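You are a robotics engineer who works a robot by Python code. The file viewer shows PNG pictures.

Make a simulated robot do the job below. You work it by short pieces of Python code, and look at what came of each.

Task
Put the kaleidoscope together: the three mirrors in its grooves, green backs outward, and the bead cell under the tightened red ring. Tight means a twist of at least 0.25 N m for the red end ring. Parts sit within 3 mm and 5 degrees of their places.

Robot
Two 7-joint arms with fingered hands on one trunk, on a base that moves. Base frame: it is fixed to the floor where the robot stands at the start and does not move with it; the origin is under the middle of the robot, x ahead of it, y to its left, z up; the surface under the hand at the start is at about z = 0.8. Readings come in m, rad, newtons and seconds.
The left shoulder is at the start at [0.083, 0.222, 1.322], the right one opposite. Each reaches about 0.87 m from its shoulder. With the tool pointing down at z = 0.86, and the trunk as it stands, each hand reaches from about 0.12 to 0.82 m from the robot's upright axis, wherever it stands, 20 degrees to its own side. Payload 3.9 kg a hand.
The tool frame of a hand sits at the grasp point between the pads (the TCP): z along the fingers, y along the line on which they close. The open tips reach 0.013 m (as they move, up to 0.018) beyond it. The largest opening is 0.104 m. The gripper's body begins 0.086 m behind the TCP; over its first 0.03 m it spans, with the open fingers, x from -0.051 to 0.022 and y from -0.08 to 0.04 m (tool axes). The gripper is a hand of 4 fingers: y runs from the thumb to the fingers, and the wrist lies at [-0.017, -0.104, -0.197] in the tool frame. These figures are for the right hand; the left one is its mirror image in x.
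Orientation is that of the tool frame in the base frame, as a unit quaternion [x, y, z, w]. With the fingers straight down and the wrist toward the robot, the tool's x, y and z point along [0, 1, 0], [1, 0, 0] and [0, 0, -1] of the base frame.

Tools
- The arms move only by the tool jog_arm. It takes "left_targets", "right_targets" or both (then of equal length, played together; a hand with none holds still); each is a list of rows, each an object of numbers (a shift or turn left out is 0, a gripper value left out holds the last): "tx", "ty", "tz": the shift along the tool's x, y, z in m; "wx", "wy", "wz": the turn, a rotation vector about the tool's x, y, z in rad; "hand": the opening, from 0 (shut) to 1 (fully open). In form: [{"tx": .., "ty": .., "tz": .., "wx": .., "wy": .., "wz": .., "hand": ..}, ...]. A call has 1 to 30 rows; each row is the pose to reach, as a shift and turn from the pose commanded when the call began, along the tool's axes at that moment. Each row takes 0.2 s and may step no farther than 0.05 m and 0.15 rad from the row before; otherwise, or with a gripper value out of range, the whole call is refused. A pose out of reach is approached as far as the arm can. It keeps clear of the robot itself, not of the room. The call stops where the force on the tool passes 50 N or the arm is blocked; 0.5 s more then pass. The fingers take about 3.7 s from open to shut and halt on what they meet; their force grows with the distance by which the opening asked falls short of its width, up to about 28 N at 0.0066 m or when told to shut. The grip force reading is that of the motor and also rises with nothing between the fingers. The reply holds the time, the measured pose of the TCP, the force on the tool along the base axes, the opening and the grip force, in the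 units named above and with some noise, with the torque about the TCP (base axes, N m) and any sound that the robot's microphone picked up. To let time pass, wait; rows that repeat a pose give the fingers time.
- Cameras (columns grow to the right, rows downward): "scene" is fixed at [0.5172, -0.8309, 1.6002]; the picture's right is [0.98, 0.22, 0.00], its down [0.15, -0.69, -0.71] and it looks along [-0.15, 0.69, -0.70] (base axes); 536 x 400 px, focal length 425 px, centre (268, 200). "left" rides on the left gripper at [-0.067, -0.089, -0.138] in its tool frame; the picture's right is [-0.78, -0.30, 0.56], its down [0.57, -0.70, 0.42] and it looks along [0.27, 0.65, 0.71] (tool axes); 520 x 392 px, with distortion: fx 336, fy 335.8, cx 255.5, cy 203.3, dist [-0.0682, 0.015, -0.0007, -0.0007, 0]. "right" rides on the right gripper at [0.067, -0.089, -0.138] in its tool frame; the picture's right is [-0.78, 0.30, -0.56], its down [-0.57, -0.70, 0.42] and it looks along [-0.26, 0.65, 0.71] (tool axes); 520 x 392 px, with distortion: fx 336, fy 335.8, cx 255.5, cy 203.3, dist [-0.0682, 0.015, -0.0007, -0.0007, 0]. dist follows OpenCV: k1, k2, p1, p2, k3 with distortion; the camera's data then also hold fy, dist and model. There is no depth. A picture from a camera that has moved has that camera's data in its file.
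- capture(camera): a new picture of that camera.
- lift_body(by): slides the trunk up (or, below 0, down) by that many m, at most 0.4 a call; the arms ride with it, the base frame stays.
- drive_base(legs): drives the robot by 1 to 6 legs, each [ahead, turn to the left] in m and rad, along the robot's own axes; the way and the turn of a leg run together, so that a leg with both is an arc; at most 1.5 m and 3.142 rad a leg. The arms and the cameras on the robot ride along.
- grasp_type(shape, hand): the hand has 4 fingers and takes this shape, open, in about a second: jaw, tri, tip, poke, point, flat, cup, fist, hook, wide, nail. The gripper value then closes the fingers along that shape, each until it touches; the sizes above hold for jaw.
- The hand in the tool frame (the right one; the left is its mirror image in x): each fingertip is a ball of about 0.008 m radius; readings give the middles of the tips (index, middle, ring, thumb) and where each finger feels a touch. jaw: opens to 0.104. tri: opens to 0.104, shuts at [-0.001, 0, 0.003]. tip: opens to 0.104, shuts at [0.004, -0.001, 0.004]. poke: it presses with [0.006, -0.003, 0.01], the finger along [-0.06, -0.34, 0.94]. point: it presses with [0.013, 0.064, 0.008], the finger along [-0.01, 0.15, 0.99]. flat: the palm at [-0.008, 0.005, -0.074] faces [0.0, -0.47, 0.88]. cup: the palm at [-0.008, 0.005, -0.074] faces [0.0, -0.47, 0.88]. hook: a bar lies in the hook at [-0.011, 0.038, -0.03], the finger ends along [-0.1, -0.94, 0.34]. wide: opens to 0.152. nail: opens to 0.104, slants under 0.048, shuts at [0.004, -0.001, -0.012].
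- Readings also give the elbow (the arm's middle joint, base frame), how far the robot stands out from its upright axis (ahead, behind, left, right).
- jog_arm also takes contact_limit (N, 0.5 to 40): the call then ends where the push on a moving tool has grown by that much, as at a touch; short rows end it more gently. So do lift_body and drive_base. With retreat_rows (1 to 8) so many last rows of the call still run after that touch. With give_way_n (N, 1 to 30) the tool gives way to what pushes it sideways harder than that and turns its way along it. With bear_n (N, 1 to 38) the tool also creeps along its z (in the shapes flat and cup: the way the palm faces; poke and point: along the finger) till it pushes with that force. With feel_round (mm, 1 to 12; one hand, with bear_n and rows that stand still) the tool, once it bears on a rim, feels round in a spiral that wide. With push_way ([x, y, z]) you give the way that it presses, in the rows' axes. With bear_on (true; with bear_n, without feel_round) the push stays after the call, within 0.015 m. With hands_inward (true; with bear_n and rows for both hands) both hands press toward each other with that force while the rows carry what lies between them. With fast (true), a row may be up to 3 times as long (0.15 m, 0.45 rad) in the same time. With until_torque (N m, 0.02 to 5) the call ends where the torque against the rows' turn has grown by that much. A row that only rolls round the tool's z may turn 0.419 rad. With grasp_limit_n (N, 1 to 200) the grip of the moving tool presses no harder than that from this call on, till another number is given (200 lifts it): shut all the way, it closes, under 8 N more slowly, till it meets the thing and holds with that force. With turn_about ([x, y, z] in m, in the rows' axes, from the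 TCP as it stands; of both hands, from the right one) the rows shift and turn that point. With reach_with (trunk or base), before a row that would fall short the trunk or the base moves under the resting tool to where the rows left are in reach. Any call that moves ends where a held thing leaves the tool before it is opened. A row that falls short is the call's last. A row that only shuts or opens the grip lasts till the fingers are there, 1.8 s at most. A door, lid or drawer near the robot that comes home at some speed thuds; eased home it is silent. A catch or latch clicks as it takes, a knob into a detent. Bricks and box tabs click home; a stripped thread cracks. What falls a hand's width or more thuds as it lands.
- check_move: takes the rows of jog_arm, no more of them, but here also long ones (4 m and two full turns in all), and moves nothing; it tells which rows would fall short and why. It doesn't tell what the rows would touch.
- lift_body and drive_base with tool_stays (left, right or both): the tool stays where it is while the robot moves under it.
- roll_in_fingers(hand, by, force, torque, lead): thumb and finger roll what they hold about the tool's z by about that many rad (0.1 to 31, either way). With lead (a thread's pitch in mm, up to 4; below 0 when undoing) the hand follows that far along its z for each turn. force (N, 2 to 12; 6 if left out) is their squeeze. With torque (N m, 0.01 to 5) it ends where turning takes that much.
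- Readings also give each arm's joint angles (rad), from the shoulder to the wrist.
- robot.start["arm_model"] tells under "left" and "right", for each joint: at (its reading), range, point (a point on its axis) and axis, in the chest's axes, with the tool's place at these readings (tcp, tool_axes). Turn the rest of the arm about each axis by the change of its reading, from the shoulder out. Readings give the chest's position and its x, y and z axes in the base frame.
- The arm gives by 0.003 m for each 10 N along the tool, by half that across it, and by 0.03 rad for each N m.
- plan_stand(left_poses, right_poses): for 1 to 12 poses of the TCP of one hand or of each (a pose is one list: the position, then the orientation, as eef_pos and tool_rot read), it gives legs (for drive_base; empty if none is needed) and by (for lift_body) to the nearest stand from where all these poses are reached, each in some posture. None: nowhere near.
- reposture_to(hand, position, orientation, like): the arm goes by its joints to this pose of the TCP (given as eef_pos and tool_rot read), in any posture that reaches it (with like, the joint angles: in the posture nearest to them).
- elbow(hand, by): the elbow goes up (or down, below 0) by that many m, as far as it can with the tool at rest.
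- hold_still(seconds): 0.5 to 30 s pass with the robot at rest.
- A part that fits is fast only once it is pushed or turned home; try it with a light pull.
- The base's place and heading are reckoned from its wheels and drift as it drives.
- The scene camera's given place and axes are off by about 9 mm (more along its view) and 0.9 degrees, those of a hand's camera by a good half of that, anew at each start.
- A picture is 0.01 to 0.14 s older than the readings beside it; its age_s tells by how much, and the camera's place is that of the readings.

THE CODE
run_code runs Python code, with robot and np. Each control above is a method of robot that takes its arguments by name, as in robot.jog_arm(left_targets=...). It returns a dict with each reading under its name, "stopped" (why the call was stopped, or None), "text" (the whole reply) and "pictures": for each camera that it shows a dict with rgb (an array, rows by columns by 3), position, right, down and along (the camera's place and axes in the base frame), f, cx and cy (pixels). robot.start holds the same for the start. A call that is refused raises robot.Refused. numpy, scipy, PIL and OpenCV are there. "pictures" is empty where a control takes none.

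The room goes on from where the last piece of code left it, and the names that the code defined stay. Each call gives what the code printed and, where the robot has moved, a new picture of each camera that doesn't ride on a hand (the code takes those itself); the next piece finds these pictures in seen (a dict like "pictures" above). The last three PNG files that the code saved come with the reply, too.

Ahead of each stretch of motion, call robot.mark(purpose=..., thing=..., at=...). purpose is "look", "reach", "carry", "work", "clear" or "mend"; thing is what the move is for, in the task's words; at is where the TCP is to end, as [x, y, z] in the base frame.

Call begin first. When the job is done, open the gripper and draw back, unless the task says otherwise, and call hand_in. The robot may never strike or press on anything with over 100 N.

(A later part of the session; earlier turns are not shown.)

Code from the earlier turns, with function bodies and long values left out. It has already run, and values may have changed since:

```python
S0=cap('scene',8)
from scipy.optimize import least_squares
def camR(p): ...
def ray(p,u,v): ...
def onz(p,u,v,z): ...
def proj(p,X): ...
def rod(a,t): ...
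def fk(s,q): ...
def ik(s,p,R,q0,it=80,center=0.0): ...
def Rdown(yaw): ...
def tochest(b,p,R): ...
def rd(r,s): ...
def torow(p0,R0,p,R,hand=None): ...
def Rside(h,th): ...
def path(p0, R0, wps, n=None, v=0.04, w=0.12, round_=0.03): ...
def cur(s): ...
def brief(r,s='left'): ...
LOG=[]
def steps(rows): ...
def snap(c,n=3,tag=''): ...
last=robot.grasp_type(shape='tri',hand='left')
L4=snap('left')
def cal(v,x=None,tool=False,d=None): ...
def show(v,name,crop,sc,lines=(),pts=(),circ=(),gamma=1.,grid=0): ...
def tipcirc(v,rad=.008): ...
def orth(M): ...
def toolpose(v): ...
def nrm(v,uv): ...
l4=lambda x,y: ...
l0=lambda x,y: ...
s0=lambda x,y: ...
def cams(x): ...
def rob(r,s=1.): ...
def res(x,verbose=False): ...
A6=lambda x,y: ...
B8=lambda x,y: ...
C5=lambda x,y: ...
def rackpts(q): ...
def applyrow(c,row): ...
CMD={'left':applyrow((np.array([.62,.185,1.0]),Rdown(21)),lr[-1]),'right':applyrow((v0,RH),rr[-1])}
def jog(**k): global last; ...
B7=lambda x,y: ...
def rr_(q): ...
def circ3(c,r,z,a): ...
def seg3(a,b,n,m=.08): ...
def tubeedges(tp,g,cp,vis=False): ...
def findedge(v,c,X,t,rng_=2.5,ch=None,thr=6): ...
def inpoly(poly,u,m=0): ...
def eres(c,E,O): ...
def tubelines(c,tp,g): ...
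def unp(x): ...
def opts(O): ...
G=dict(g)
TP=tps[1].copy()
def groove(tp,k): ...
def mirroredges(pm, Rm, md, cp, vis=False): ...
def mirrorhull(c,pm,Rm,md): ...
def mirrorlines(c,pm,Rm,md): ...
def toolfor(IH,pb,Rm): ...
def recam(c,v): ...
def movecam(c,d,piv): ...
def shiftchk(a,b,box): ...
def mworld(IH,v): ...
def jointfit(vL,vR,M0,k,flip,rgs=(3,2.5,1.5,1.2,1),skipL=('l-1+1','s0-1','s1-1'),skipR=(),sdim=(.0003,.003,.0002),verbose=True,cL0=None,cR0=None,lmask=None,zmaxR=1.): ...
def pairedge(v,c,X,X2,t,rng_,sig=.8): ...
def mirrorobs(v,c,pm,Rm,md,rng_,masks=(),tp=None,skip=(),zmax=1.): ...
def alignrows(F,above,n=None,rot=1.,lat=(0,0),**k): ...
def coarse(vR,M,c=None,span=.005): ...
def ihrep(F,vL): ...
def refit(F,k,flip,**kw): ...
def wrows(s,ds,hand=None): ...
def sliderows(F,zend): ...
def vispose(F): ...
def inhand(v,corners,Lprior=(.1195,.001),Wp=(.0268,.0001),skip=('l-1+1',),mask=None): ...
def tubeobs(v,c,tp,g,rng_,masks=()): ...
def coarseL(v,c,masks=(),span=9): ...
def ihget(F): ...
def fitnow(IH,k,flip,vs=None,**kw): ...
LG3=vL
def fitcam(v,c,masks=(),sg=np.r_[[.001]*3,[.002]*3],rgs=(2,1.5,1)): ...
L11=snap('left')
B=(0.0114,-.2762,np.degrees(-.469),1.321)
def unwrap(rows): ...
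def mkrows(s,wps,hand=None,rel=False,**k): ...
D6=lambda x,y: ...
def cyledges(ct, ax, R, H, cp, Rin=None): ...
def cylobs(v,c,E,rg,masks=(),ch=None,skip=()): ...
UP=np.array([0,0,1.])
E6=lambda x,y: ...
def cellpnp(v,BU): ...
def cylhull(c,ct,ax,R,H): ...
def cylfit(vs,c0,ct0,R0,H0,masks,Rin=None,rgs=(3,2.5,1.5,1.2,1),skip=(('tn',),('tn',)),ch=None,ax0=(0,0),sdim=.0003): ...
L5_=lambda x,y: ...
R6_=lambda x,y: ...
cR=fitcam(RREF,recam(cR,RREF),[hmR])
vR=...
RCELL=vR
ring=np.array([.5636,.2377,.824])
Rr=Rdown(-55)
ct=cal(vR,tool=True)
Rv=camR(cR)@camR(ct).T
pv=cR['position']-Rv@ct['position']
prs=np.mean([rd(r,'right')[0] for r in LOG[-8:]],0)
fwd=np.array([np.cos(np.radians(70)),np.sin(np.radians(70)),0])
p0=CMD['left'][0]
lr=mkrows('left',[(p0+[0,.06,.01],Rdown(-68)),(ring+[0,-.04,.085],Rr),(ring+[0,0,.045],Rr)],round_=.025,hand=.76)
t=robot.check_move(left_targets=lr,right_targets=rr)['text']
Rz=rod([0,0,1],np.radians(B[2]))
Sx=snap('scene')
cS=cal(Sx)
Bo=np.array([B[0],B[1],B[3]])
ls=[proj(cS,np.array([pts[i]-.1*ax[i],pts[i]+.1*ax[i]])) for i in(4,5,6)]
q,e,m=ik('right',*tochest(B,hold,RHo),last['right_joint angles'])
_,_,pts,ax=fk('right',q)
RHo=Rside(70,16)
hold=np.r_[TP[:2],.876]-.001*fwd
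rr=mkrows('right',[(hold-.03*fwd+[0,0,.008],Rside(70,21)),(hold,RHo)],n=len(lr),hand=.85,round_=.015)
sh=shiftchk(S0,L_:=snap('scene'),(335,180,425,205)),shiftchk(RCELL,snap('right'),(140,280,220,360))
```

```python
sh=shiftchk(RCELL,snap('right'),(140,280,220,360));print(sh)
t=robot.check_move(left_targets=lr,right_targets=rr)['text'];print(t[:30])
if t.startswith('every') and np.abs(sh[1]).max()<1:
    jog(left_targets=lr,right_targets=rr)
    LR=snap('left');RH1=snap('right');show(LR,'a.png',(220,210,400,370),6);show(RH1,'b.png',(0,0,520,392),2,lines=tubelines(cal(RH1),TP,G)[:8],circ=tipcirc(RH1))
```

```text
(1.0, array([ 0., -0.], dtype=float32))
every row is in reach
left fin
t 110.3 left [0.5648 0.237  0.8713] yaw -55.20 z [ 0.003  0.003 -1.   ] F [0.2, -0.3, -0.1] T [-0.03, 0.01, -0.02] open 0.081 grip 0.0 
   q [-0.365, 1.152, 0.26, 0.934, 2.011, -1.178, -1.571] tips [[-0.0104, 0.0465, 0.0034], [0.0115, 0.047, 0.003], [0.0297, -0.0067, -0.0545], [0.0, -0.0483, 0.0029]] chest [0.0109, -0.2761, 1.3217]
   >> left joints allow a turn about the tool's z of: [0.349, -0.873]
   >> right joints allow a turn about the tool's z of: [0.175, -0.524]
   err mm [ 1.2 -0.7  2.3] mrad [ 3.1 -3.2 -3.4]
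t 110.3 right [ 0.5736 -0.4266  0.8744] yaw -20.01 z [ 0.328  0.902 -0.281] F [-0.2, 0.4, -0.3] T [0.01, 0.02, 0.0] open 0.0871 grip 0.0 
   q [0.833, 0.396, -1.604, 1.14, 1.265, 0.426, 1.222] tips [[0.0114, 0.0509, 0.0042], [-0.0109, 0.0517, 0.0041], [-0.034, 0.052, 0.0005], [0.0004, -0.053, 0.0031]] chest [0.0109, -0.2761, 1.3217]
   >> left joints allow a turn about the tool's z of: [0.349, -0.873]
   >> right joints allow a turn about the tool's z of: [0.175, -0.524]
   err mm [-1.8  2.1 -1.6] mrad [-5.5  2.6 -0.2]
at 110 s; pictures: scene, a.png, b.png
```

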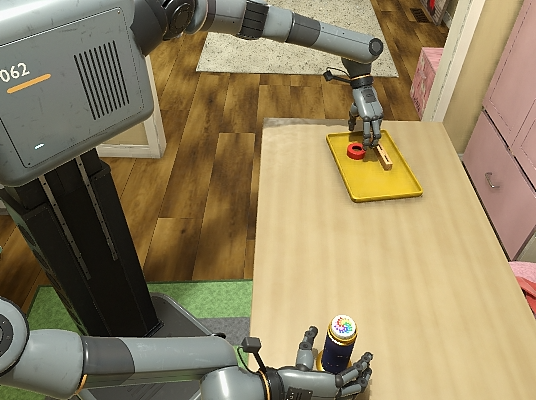

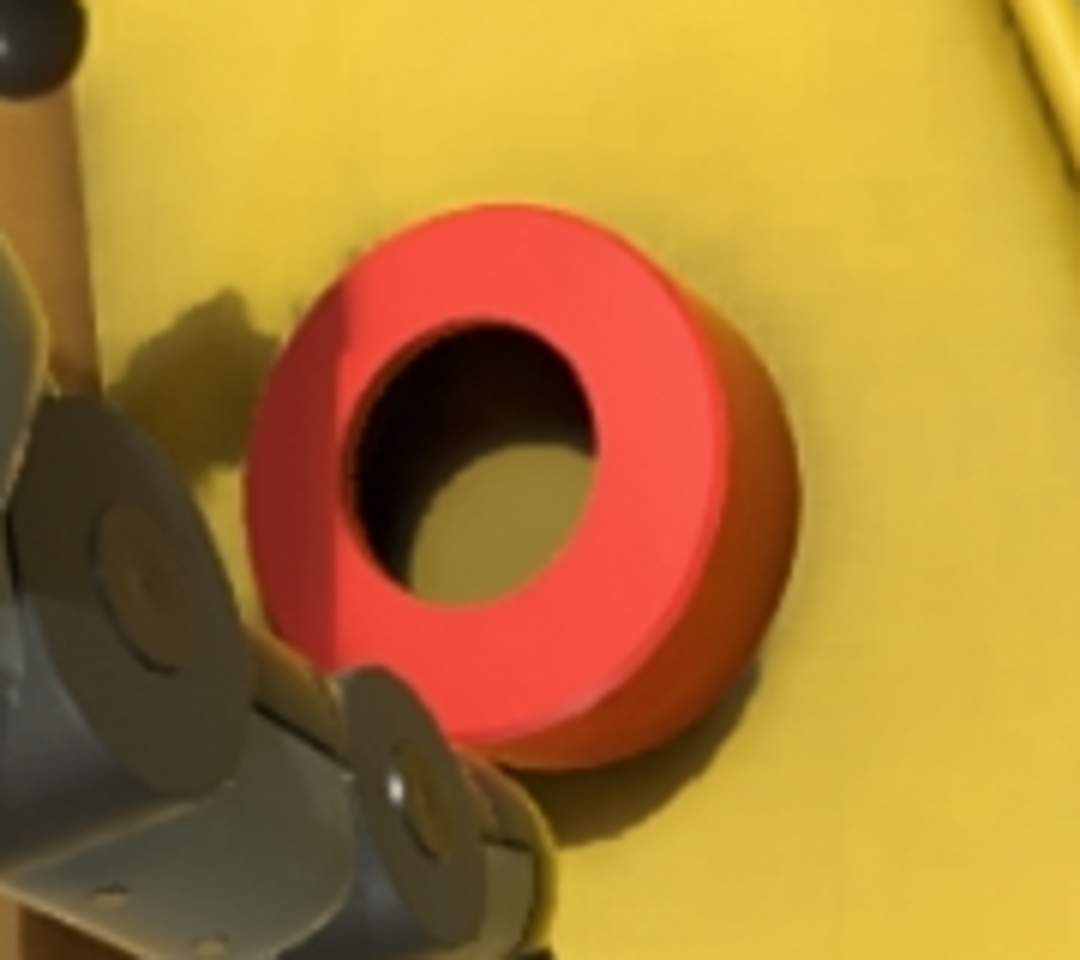

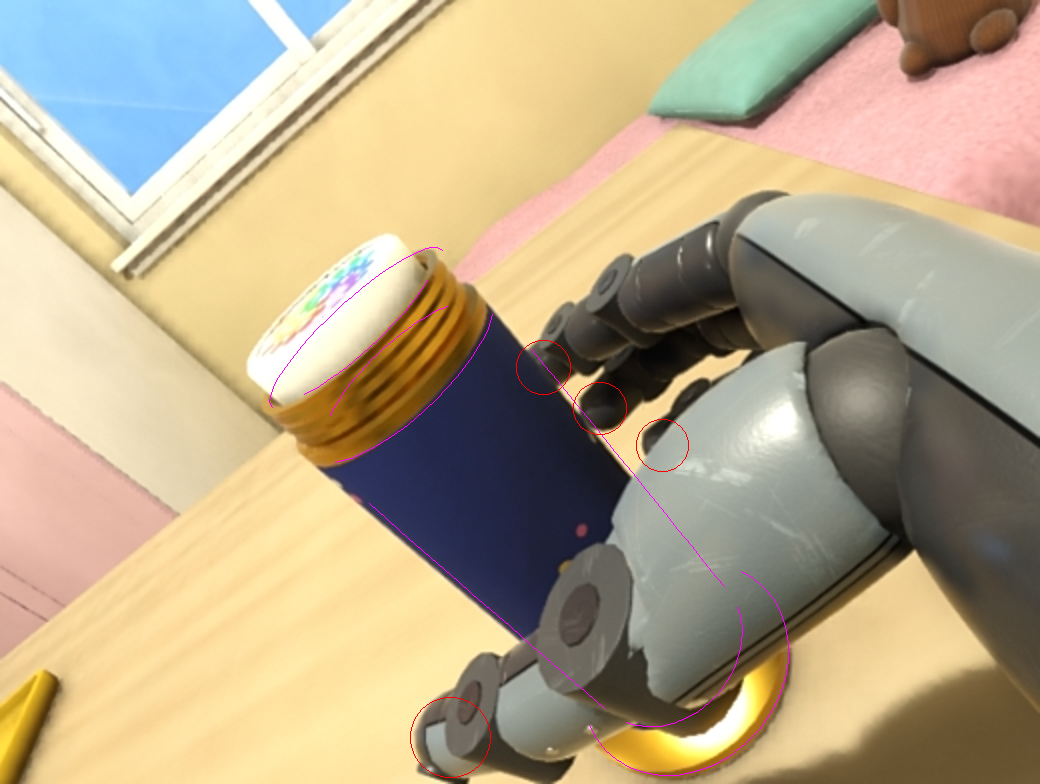

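```python
# ring from three left pictures
thumb=[D6(*p) for p in[(100,390),(240,610),(340,665),(390,655),(460,740),(560,820),(560,950),(100,950)]]
RVs=[(LR,[thumb],()),(LG3,[],('bn','s1','s-1')),(L11,[],('bn','s1','s-1')),(L4,[],('tn',))]
x=np.r_[onz(cal(LR),*D6(474,460),.824),.0275,.021,.0145,np.zeros(6*len(RVs))];print(x[:3]);x0=x.copy();sg=np.r_[[.01]*3,[.003]*3,([.001]*3+[.002]*3)*len(RVs)]
for rg in(4,3,2,1.5,1):
    Os=[cylobs(v,c,cyledges(x[:3],UP,x[3],x[4],c['position'],x[5]),rg,m,skip=sk) for i,(v,m,sk) in enumerate(RVs) for c in [cal(v,d=x[6+6*i:12+6*i])]]
    x=least_squares(lambda x:np.concatenate([rob(eres(c,cyledges(x[:3],UP,x[3],x[4],c['position'],x[5]),O)/.4,1+rg) for i,((v,m,sk),O) in enumerate(zip(RVs,Os)) for c in [cal(v,d=x[6+6*i:12+6*i])]]+[(x-x0)/sg]),x,x_scale=sg,max_nfev=10).x
print(x[:6],(x[6:]*1e3).round(1));ring=x[:3].copy();RR,RHt,RIn=x[3:6]
c=cal(LR,d=x[6:12]);ct=cal(LR,tool=True);Rw=camR(ct)@camR(c).T;dring=ct['position']+Rw@(ring-c['position']);print('ring top in tool',dring)
show(LR,'a.png',(250,230,365,350),8,lines=[proj(c,X) for X,t in cyledges(ring,UP,RR,RHt,c['position'],RIn).values()],pts=opts(Os[0]))
# tube in the right hand
hmR2=np.array([(520,120),(420,92),(370,90),(300,125),(272,160),(315,240),(303,270),(275,285),(265,315),(225,330),(200,375),(215,392),(290,392),(296,362),(350,370),(385,325),(450,280),(520,375)])
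c0=cal(RH1);hull=cylhull(c0,TP[:3]+[0,0,.008],UP,.021,.009)
cH=fitcam(RH1,coarseL(RH1,c0,[hmR2,hull]),[hmR2,hull],sg=np.r_[[.002]*3,[.003]*3],rgs=(2.5,2,1.5,1))
ct=cal(RH1,tool=True);Rv=camR(cH)@camR(ct).T;pv=cH['position']-Rv@ct['position'];print('right tcp by vision',pv,'tube axis in tool',Rv.T@(np.r_[TP[:2],pv[2]]-pv),Rv.T@UP)
show(RH1,'b.png',(100,100,420,392),3,lines=tubelines(cH,TP,G)[:8],circ=tipcirc(RH1))
```

```text
[0.5639 0.2368 0.824 ]
[0.5636 0.2375 0.826  0.0279 0.0208 0.0148] [ 0.2  0.2 -0.3 -0.7  0.5 -0.  -1.   0.5 -0.4  0.8  0.3 -0.3  1.5 -1.   0.7 -0.5 -0.8  0.6 -0.7  0.3 -0.   0.9  1.1  0.1]
ring top in tool [-0.0012 -0.001   0.045 ]
coarseL [31.6 -3.   1. ]
cam moved [ 1.04  0.3  -0.25  5.02  2.97  0.  ]
right tcp by vision [ 0.5749 -0.4272  0.8736] tube axis in tool [-0.0001  0.0011 -0.0002] [ 0.9606 -0.0051 -0.2779]
at 110 s; pictures: a.png, b.png
```

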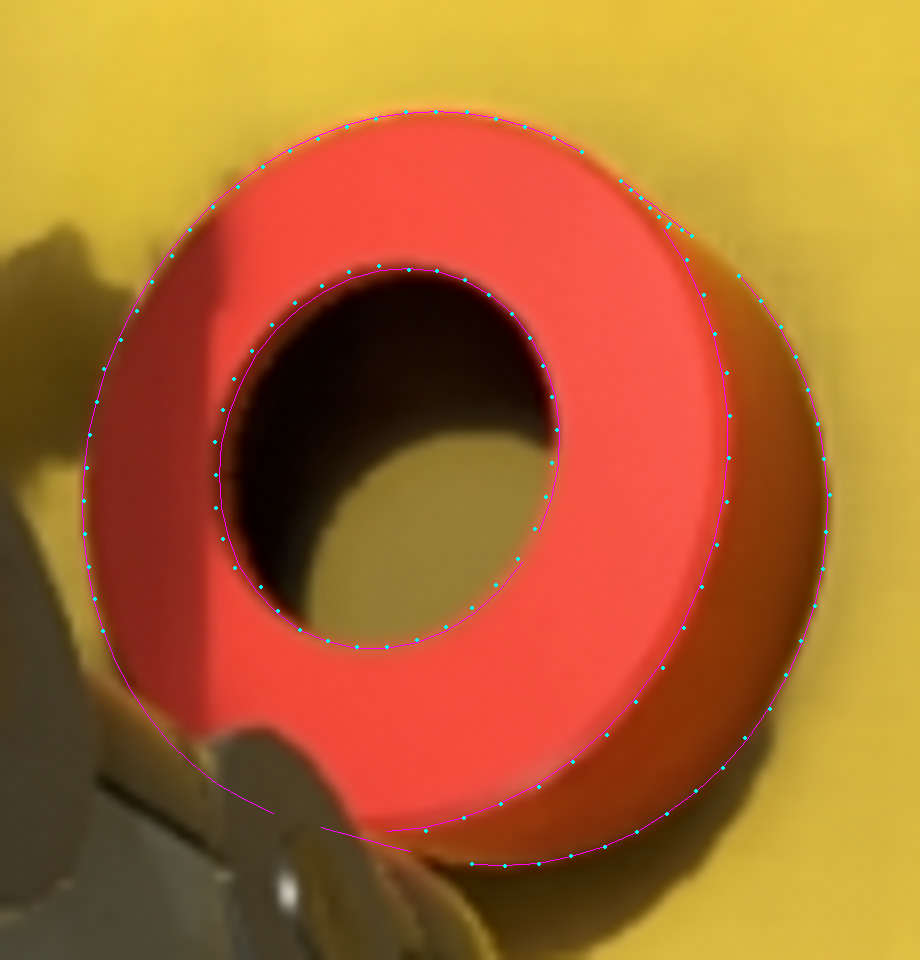

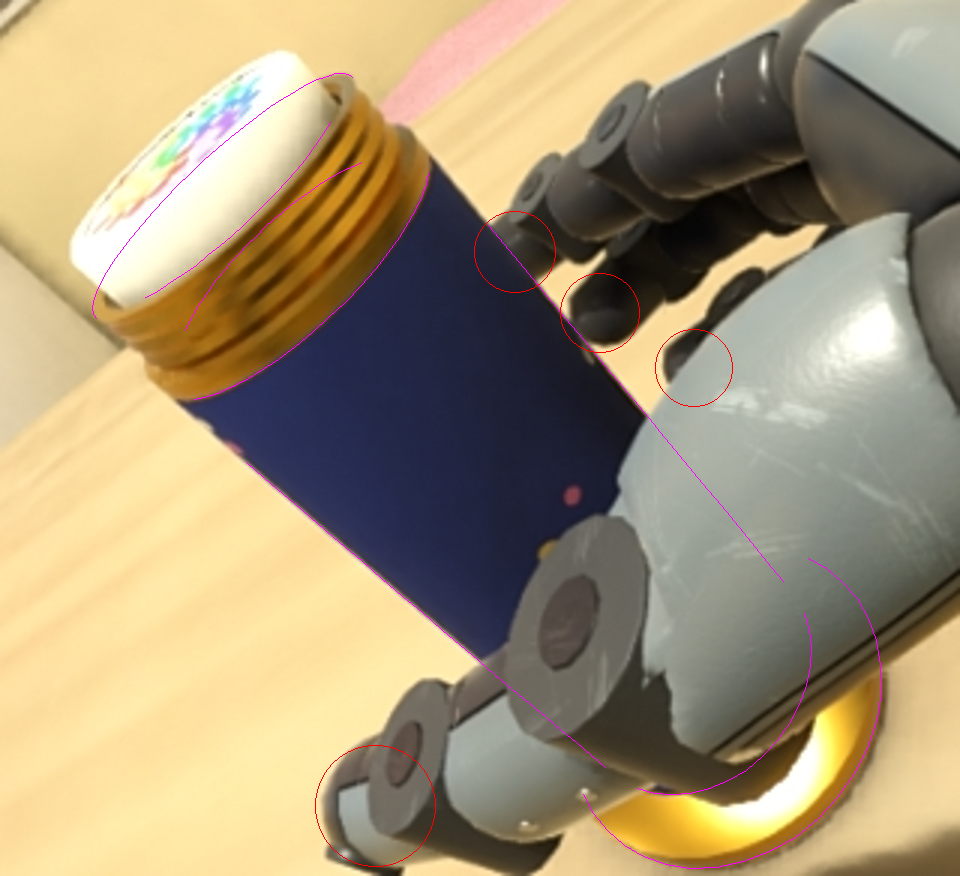

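```python
d=dring-[.0003,.0005,-.006]
lr=[dict(tx=d[0]*a,ty=d[1]*a,tz=d[2]*b) for a,b in((.5,.2),(1,.55),(1,.85),(1,1),(1,1))];lr.append(dict(lr[-1],hand=0.))
rr=[dict(ty=.0015,hand=.65)]*5+[dict(ty=.0015,hand=0.)]
jog(left_targets=lr,right_targets=rr,grasp_limit_n=10)
LR2=snap('left');RH2=snap('right');show(LR2,'a.png',(170,180,350,340),6,circ=tipcirc(LR2));show(RH2,'b.png',(100,100,420,392),3,lines=tubelines(cH,TP,G)[:8],circ=tipcirc(RH2))
```

```text
t 113.8 left [0.5609 0.2371 0.8187] yaw -55.20 z [ 0.003  0.005 -1.   ] F [-0.2, -0.5, 0.1] T [-0.07, -0.02, -0.03] open 0.0458 grip 9.5 
   q [-0.131, 1.063, 0.187, 0.644, 1.911, -1.216, -1.728] tips [[-0.0084, 0.0274, 0.0041], [0.0119, 0.0271, 0.003], [0.0305, -0.007, -0.0588], [0.0012, -0.0379, 0.0027]] chest [0.0107, -0.2761, 1.3217]
   >> left_mean force: [0.14, -0.02, 0.26]
   >> left_touch: [[-0.0083, 0.0222, 0.0051], [0.0091, 0.0215, 0.004], -, [-0.0011, -0.0323, 0.0031]]
   >> right_mean force: [-0.16, 0.09, 0.03]
   >> right_touch: [[0.0092, 0.0219, 0.0029], [-0.0109, 0.023, 0.004], [-0.0317, 0.0216, 0.002], [-0.0006, -0.026, 0.0017]]
   >> left joints allow a turn about the tool's z of: [0.0, -0.698]
   >> right joints allow a turn about the tool's z of: [0.175, -0.349]
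   err mm [-0.6 -1.   0.7] mrad [ 5.  -2.6 -3.4]
t 113.8 right [ 0.5743 -0.4283  0.8755] yaw -20.01 z [ 0.328  0.902 -0.281] F [-0.4, 1.1, 0.0] T [-0.02, -0.02, -0.04] open 0.0438 grip 9.5 
   q [0.836, 0.394, -1.607, 1.133, 1.262, 0.428, 1.23] tips [[0.0087, 0.0273, 0.0041], [-0.0111, 0.0289, 0.004], [-0.0327, 0.0277, -0.0002], [0.0002, -0.0333, 0.0031]] chest [0.0107, -0.2761, 1.3217]
   >> left_mean force: [0.14, -0.02, 0.26]
   >> left_touch: [[-0.0083, 0.0222, 0.0051], [0.0091, 0.0215, 0.004], -, [-0.0011, -0.0323, 0.0031]]
   >> right_mean force: [-0.16, 0.09, 0.03]
   >> right_touch: [[0.0092, 0.0219, 0.0029], [-0.0109, 0.023, 0.004], [-0.0317, 0.0216, 0.002], [-0.0006, -0.026, 0.0017]]
   >> left joints allow a turn about the tool's z of: [0.0, -0.698]
   >> right joints allow a turn about the tool's z of: [0.175, -0.349]
   err mm [-2.5  0.9 -0.5] mrad [-5.5  2.6 -0.2]
at 114 s; pictures: scene, a.png, b.png
```

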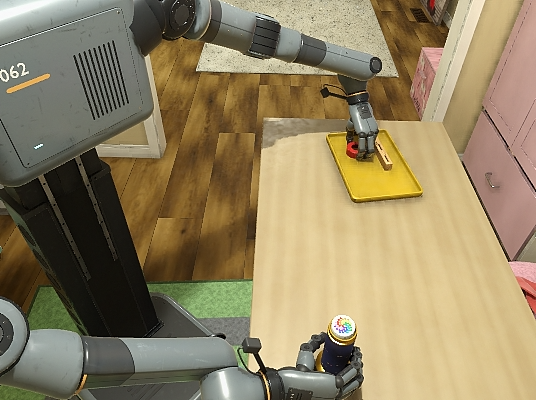

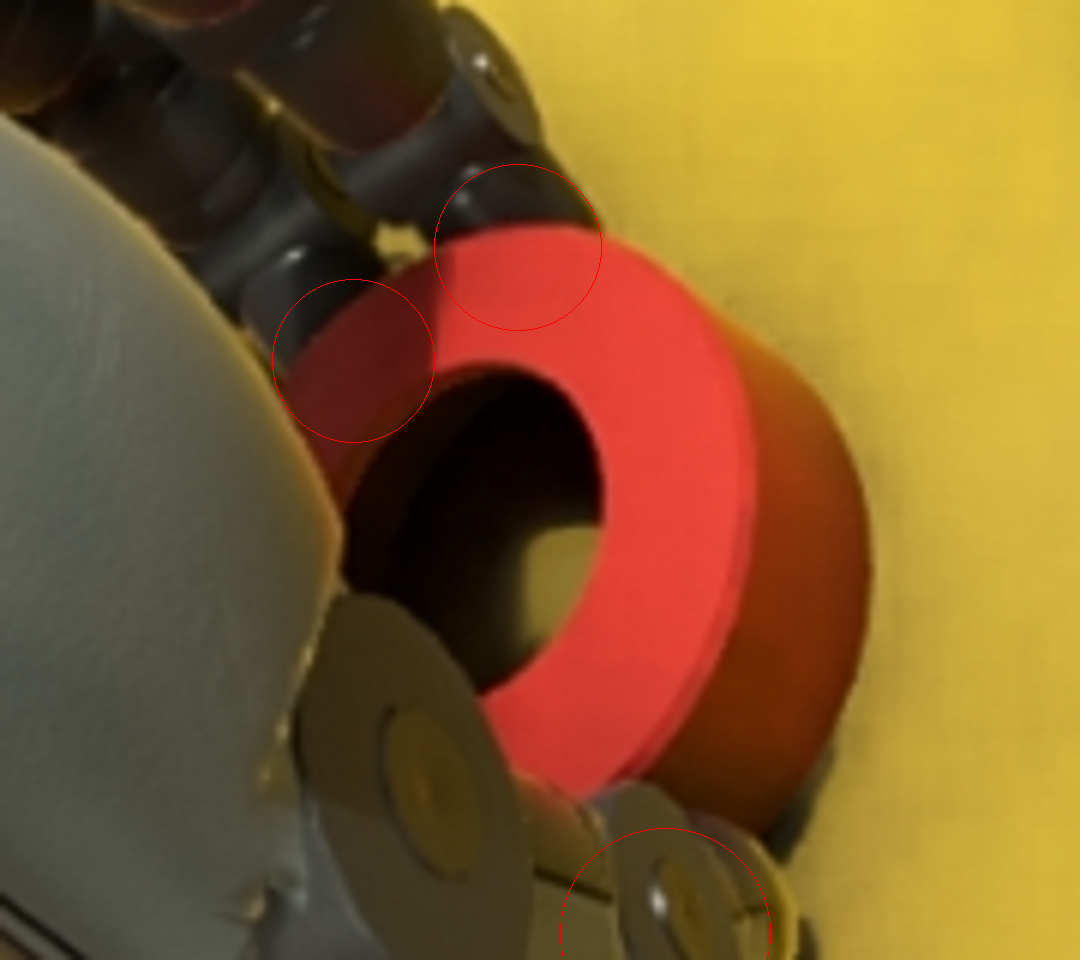

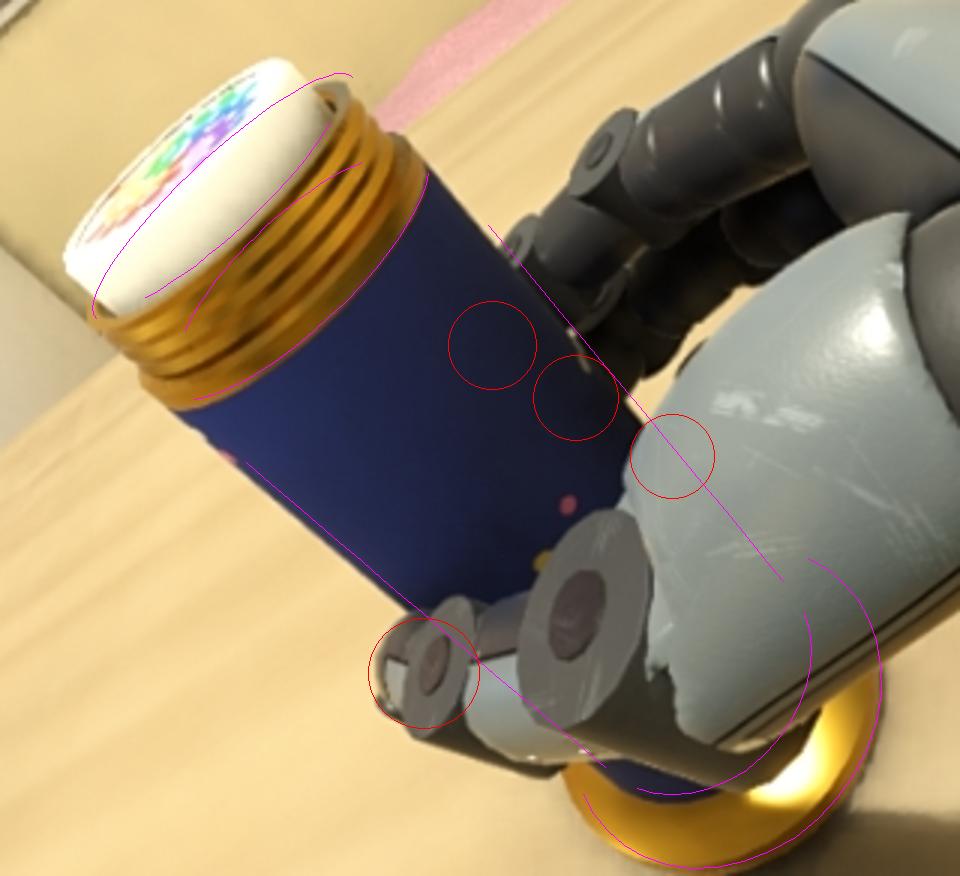

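```python
ct=cal(LR2,tool=True);mR2=[E6(*p) for p in[(0,100),(270,390),(340,520),(345,590),(410,600),(480,690),(520,770),(600,790),(650,775),(780,840),(830,960),(0,960)]]
x=np.r_[onz(ct,*E6(472,535),-.006)]
for rg in(5,3,2,1):
    O=cylobs(LR2,ct,cyledges(x,-UP,RR,RHt,ct['position'],RIn),rg,[mR2]);x=least_squares(lambda x:rob(eres(ct,cyledges(x,-UP,RR,RHt,ct['position'],RIn),O)/.4,1+rg),x,x_scale=.001).x
print('ring top in tool',x);rin=x.copy()
robot.mark(purpose='reach',thing='tube (to hold it)',at=cur('right')[0].tolist())
jog(right_targets=[dict(hand=0.)],grasp_limit_n=24)
Rt=Rdown(10);pT=np.r_[TP[:2],TP[2]+.008+.007+RHt]-Rt@rin+[-.0015,0,.0015]
p0=CMD['left'][0]
rows=mkrows('left',[(p0+[0,0,.04],Rr),(p0+[0,-.08,.11],Rdown(-50)),(pT+[0,.07,.03],Rdown(3)),(pT+[0,0,.015],Rt),(pT,Rt)],round_=.018)
print(pT,len(rows),steps(rows),robot.check_move(left_targets=rows)['text'])
print(robot.check_move(left_targets=unwrap(rows[1::2]+[torow(*CMD['left'],pT-[0,0,.025],Rdown(y)) for y in(10,-40,-90,-130,-165,-90,-30,10,-90,-165)]))['text'])
RH3=snap('right');show(RH3,'b.png',(100,100,420,392),3,lines=tubelines(cH,TP,G)[:8])
```

```text
ring top in tool [ 0.0015 -0.0038 -0.008 ]
t 114.5 right [ 0.5743 -0.4285  0.8755] yaw -19.99 z [ 0.327  0.902 -0.281] F [-0.4, 0.1, 0.0] T [-0.01, -0.03, 0.03] open 0.0406 grip 23.9 
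   q [0.836, 0.394, -1.607, 1.133, 1.262, 0.428, 1.229] tips [[0.009, 0.0274, 0.0037], [-0.0111, 0.0289, 0.004], [-0.0327, 0.0277, -0.0002], [-0.0001, -0.0321, 0.003]] chest [0.0107, -0.2761, 1.3217]
   >> left_mean force: [0.0, -0.22, 0.43]
   >> left_touch: [[-0.009, 0.0208, 0.0046], [0.009, 0.0213, 0.0037], -, [-0.0015, -0.0326, 0.003]]
   >> right_mean force: [-0.53, 0.12, 0.0]
   >> right_touch: [[0.0097, 0.0233, 0.0033], [-0.011, 0.0236, 0.0024], [-0.0305, 0.023, 0.0021], [-0.0008, -0.0257, 0.0018]]
   >> right joints allow a turn about the tool's z of: [0.175, -0.349]
   err mm [-2.5  0.7 -0.5] mrad [-4.1  5.6  0.1]
[ 0.5783 -0.4286  0.9693] 21 (np.float64(0.0389051481306736), np.float64(0.06896020641630503)) every row is in reach
left fingertips at the last pose, as now bent (base frame): [[0.606, -0.433, 0.965], [0.603, -0.413, 0.965], [0.567, -0.4, 1.032], [0.54, -0.434, 0.966]]
every row is in reach
left fingertips at the last pose, as now bent (base frame): [[0.551, -0.427, 0.94], [0.555, -0.446, 0.94], [0.592, -0.456, 1.007], [0.616, -0.42, 0.941]]
at 115 s; pictures: scene, b.png
```

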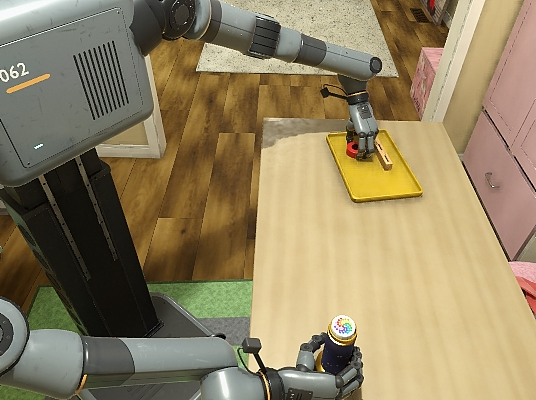

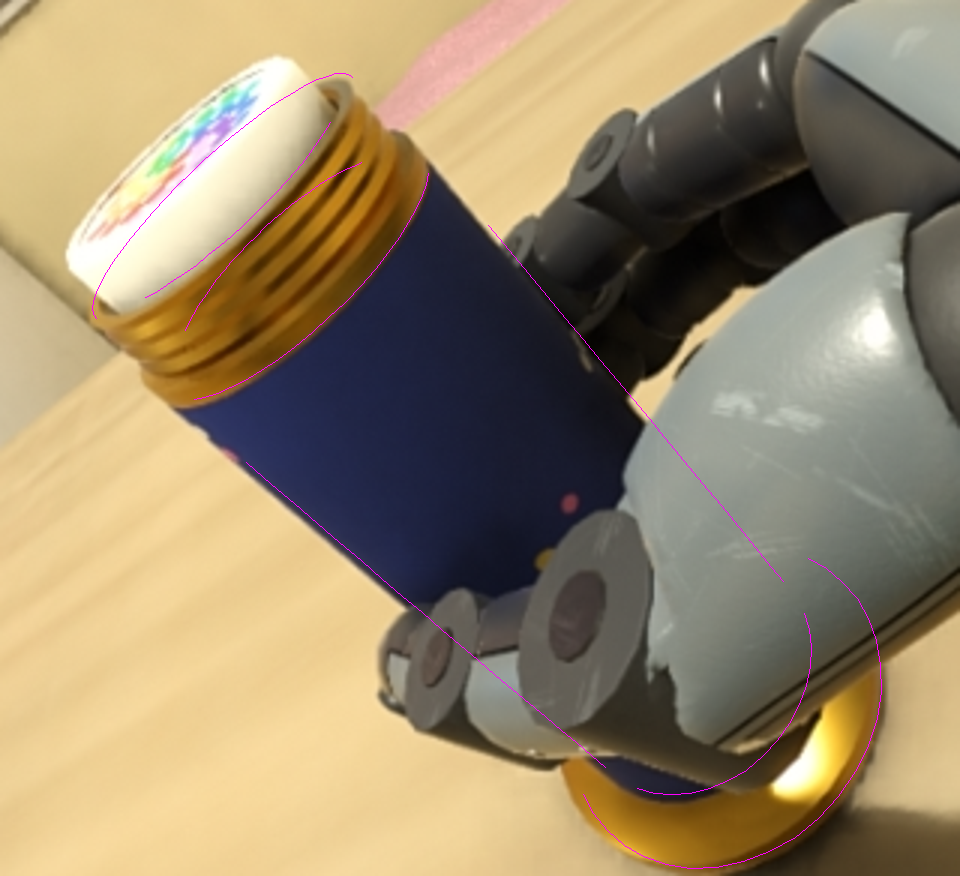

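```python
hmR2=np.array([(520,120),(420,92),(370,90),(290,140),(266,176),(276,190),(312,236),(303,270),(275,285),(268,300),(240,295),(222,320),(226,342),(288,360),(300,352),(350,367),(385,325),(450,280),(520,375)])
hull=cylhull(cH,TP[:3]+[0,0,.008],UP,.021,.009)
cH2=fitcam(RH3,coarseL(RH3,recam(cH,RH3),[hmR2,hull]),[hmR2,hull],sg=np.r_[[.002]*3,.01,.01,.003],rgs=(2.5,2,1.5,1))
robot.mark(purpose='carry',thing='red end ring',at=[float(pT[0]),float(pT[1]),.95])
jog(left_targets=rows)
vL=snap('left');vR=snap('right');show(vL,'a.png',(170,180,420,380),5);show(vR,'b.png',(20,20,280,260),4);print(last['left_elbow'])
```

```text
coarseL [29.9 -0.5  2.5]
cam moved [ 0.38  0.26 -0.44 -0.53 -1.27  0.  ]
t 119.2 left [ 0.5795 -0.4303  0.9688] yaw 9.66 z [-0.004  0.001 -1.   ] F [-0.1, -0.4, -1.0] T [-0.02, 0.0, -0.03] open 0.047 grip 10.1 
   q [0.464, 0.36, -0.749, 1.721, -0.061, -1.724, 1.433] tips [[-0.0091, 0.0261, 0.0046], [0.0112, 0.0261, 0.0041], [0.0295, -0.004, -0.0641], [0.0002, -0.0397, 0.0031]] chest [0.0112, -0.2758, 1.3209]
   >> left_touch: [[-0.0081, 0.0204, 0.0038], [0.0086, 0.0209, 0.0037], -, [-0.001, -0.0327, 0.0035]]
   >> right_touch: [[0.0089, 0.0235, 0.0032], [-0.011, 0.023, 0.0034], [-0.0315, 0.0227, 0.0014], [-0.0001, -0.0267, 0.0023]]
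   >> left joints allow a turn about the tool's z of: [4.538, -0.698]
   err mm [ 1.2 -1.7 -0.5] mrad [ 1.   4.4 -6. ]
[0.3483, -0.1194, 1.081]
at 119 s; pictures: scene, a.png, b.png
```

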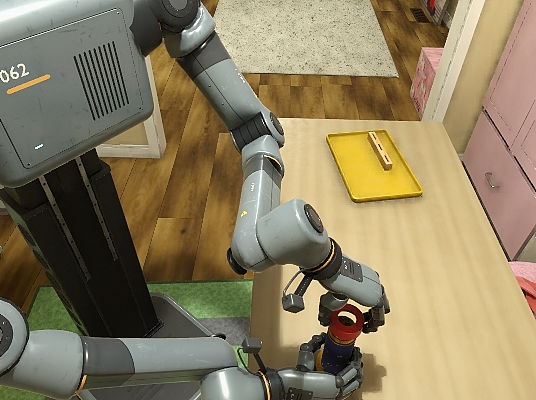

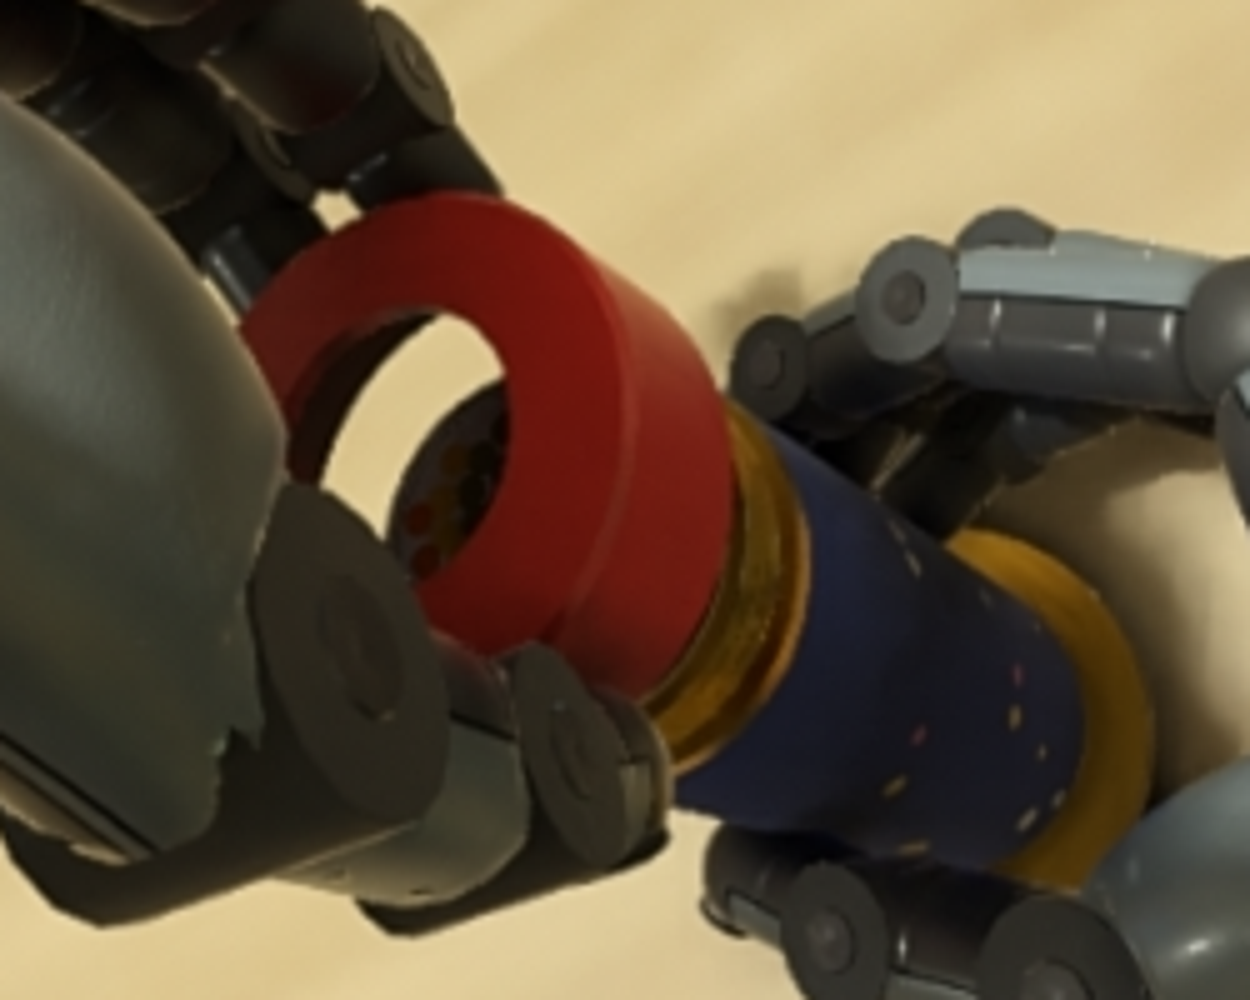

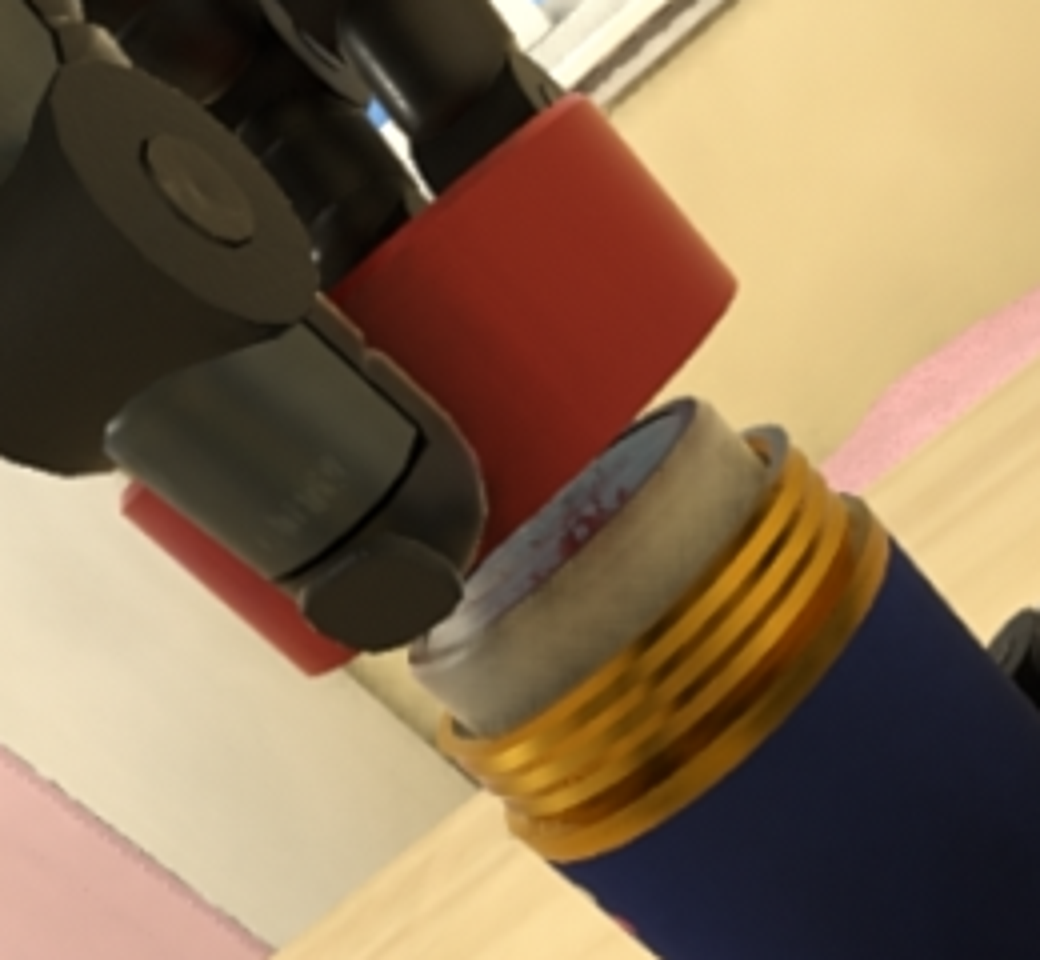

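```python
R4_=lambda x,y:(20+x/4,20+y/4)
mL=[[L5_(*p) for p in[(0,90),(230,310),(285,430),(290,480),(340,490),(430,620),(490,650),(540,635),(600,685),(670,720),(675,840),(400,950),(0,950)]],[L5_(*p) for p in[(700,830),(850,850),(1090,880),(1150,800),(1250,750),(1250,1000),(700,1000)]]]
mR=[[R4_(*p) for p in[(0,0),(200,60),(325,280),(390,345),(485,460),(485,560),(440,640),(360,660),(290,610),(120,470),(0,480)]],hmR2,cylhull(cH2,TP[:3]+[0,0,.008],UP,.021,.009)]
cL=cal(vL);p,R=cur('left');X=p+R@rin
cL=coarseL(vL,cL,mL+[cylhull(cL,X,UP,RR,RHt)]);X=X+cL['position']-cal(vL)['position']
# start from the ring's corners in the right picture
def ringinit(c,ul,ur):
    (o,a),(_,b)=ray(c,*ul),ray(c,*ur);ah,bh=a[:2]/np.linalg.norm(a[:2]),b[:2]/np.linalg.norm(b[:2]);half=np.arccos(ah@bh)/2;m=(ah+bh)/np.linalg.norm(ah+bh);D=RR/np.sin(half)
    return np.r_[o[:2]+m*D,o[2]+D*np.cos(half)*(a[2]/np.linalg.norm(a[:2])+b[2]/np.linalg.norm(b[:2]))/2+RHt]
X2=ringinit(cH2,R4_(312,680),R4_(740,287));print(X-TP[:3],X2-TP[:3])
FR=cylfit([vL,vR],[cL,cH2],(X+X2)/2,RR,RHt,[mL,mR],Rin=RIn,rgs=(5,4,3,2,1.5,1),skip=(('tn',),('tf','hole')))
```

```text
coarseL [19.8  2.5  2. ]
[ 0.0012 -0.0007  0.0378] [ 0.0014 -0.0008  0.0343]
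bottom off rim centre mm [ 1.5  -0.76 13.62] tilt deg [0.53 0.39] R,H 28.03 21.42 0.014997593903252069 
 sd [0.18 0.12 0.13 3.76 2.57 0.07 0.08 0.08] cams [ 0.6  0.1 -1.9  2.1 -0.5 -0.2  0.1  0.1 -0.3 -1.2 -1.8  0.1]
at 119 s; pictures: a.png, b.png
```

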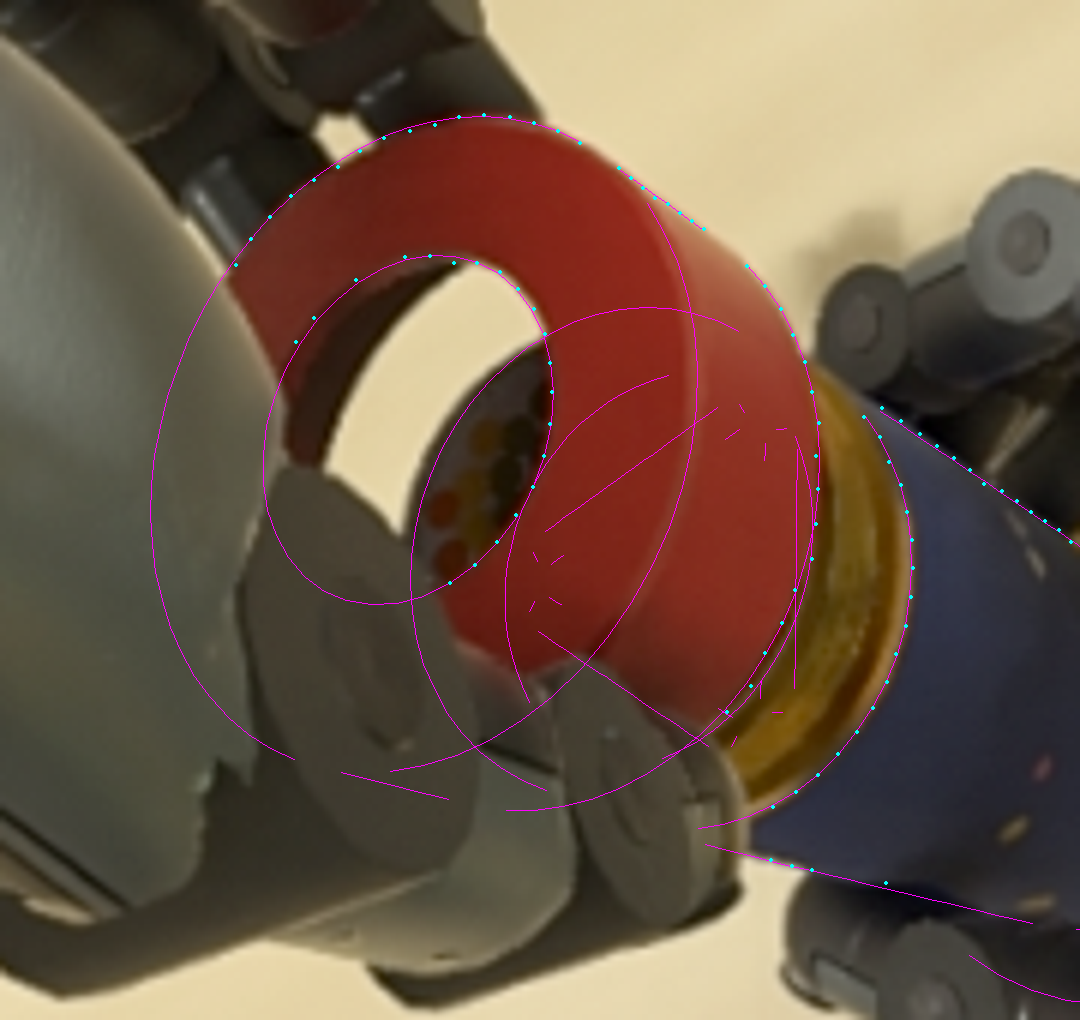

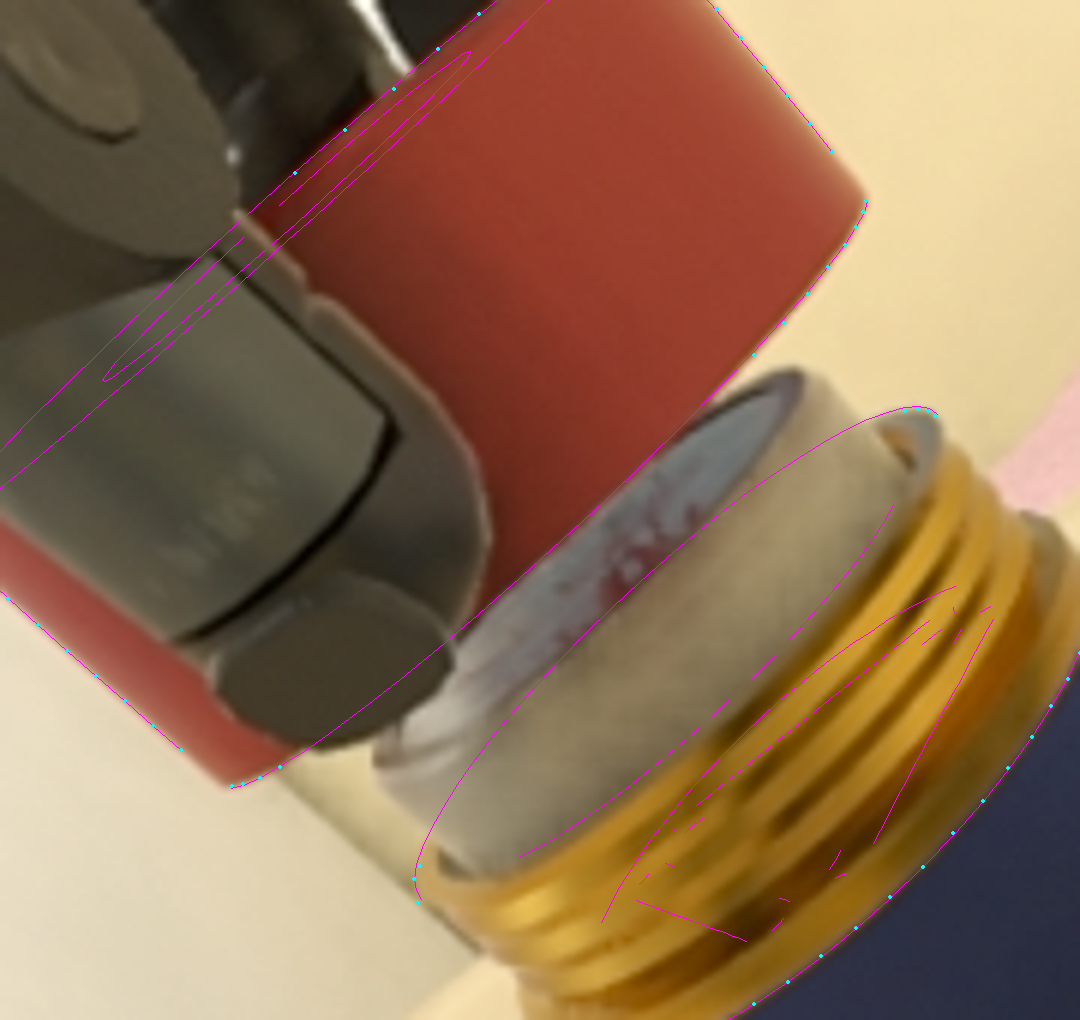

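```python
lat=np.r_[-FR['b'][:2],0];pa=cur('left')[0]
jog(left_targets=wrows('left',[lat+[0,0,-z] for z in (.004,.008,.011,.013,.015,.017,.019,.021)]),contact_limit=2.5)
vL=snap('left');vR=snap('right');show(vL,'a.png',(170,180,420,380),5);show(vR,'b.png',(20,20,280,260),4,lines=tubelines(cH2,TP,G)[:8])
```

```text
t 121.0 left [ 0.5761 -0.4293  0.9544] yaw 9.66 z [-0.004  0.001 -1.   ] F [0.2, -0.2, 1.3] T [0.0, -0.02, -0.03] open 0.0468 grip 10.4 
   q [0.445, 0.36, -0.761, 1.705, -0.075, -1.693, 1.445] tips [[-0.0091, 0.0261, 0.0046], [0.0112, 0.0261, 0.0041], [0.0295, -0.004, -0.0641], [0.0006, -0.0388, 0.0037]] chest [0.0111, -0.2758, 1.3208]
   >> left_touch: [[-0.008, 0.0217, 0.004], [0.0087, 0.0207, 0.0053], -, [0.0007, -0.0332, 0.0025]]
   >> right_touch: [[0.0081, 0.0223, 0.003], [-0.0108, 0.023, 0.0029], [-0.0315, 0.0215, 0.0024], [0.0007, -0.0261, 0.0023]]
   >> left joints allow a turn about the tool's z of: [4.538, -0.873]
   >> stopped in row 7 (left hand): the force on the tool changed by as much as was asked; the commanded pose now lies on the row's line, as far along as the tool got
   err mm [0. 0. 0.] mrad [0. 0. 0.]
at 121 s; pictures: scene, a.png, b.png
```

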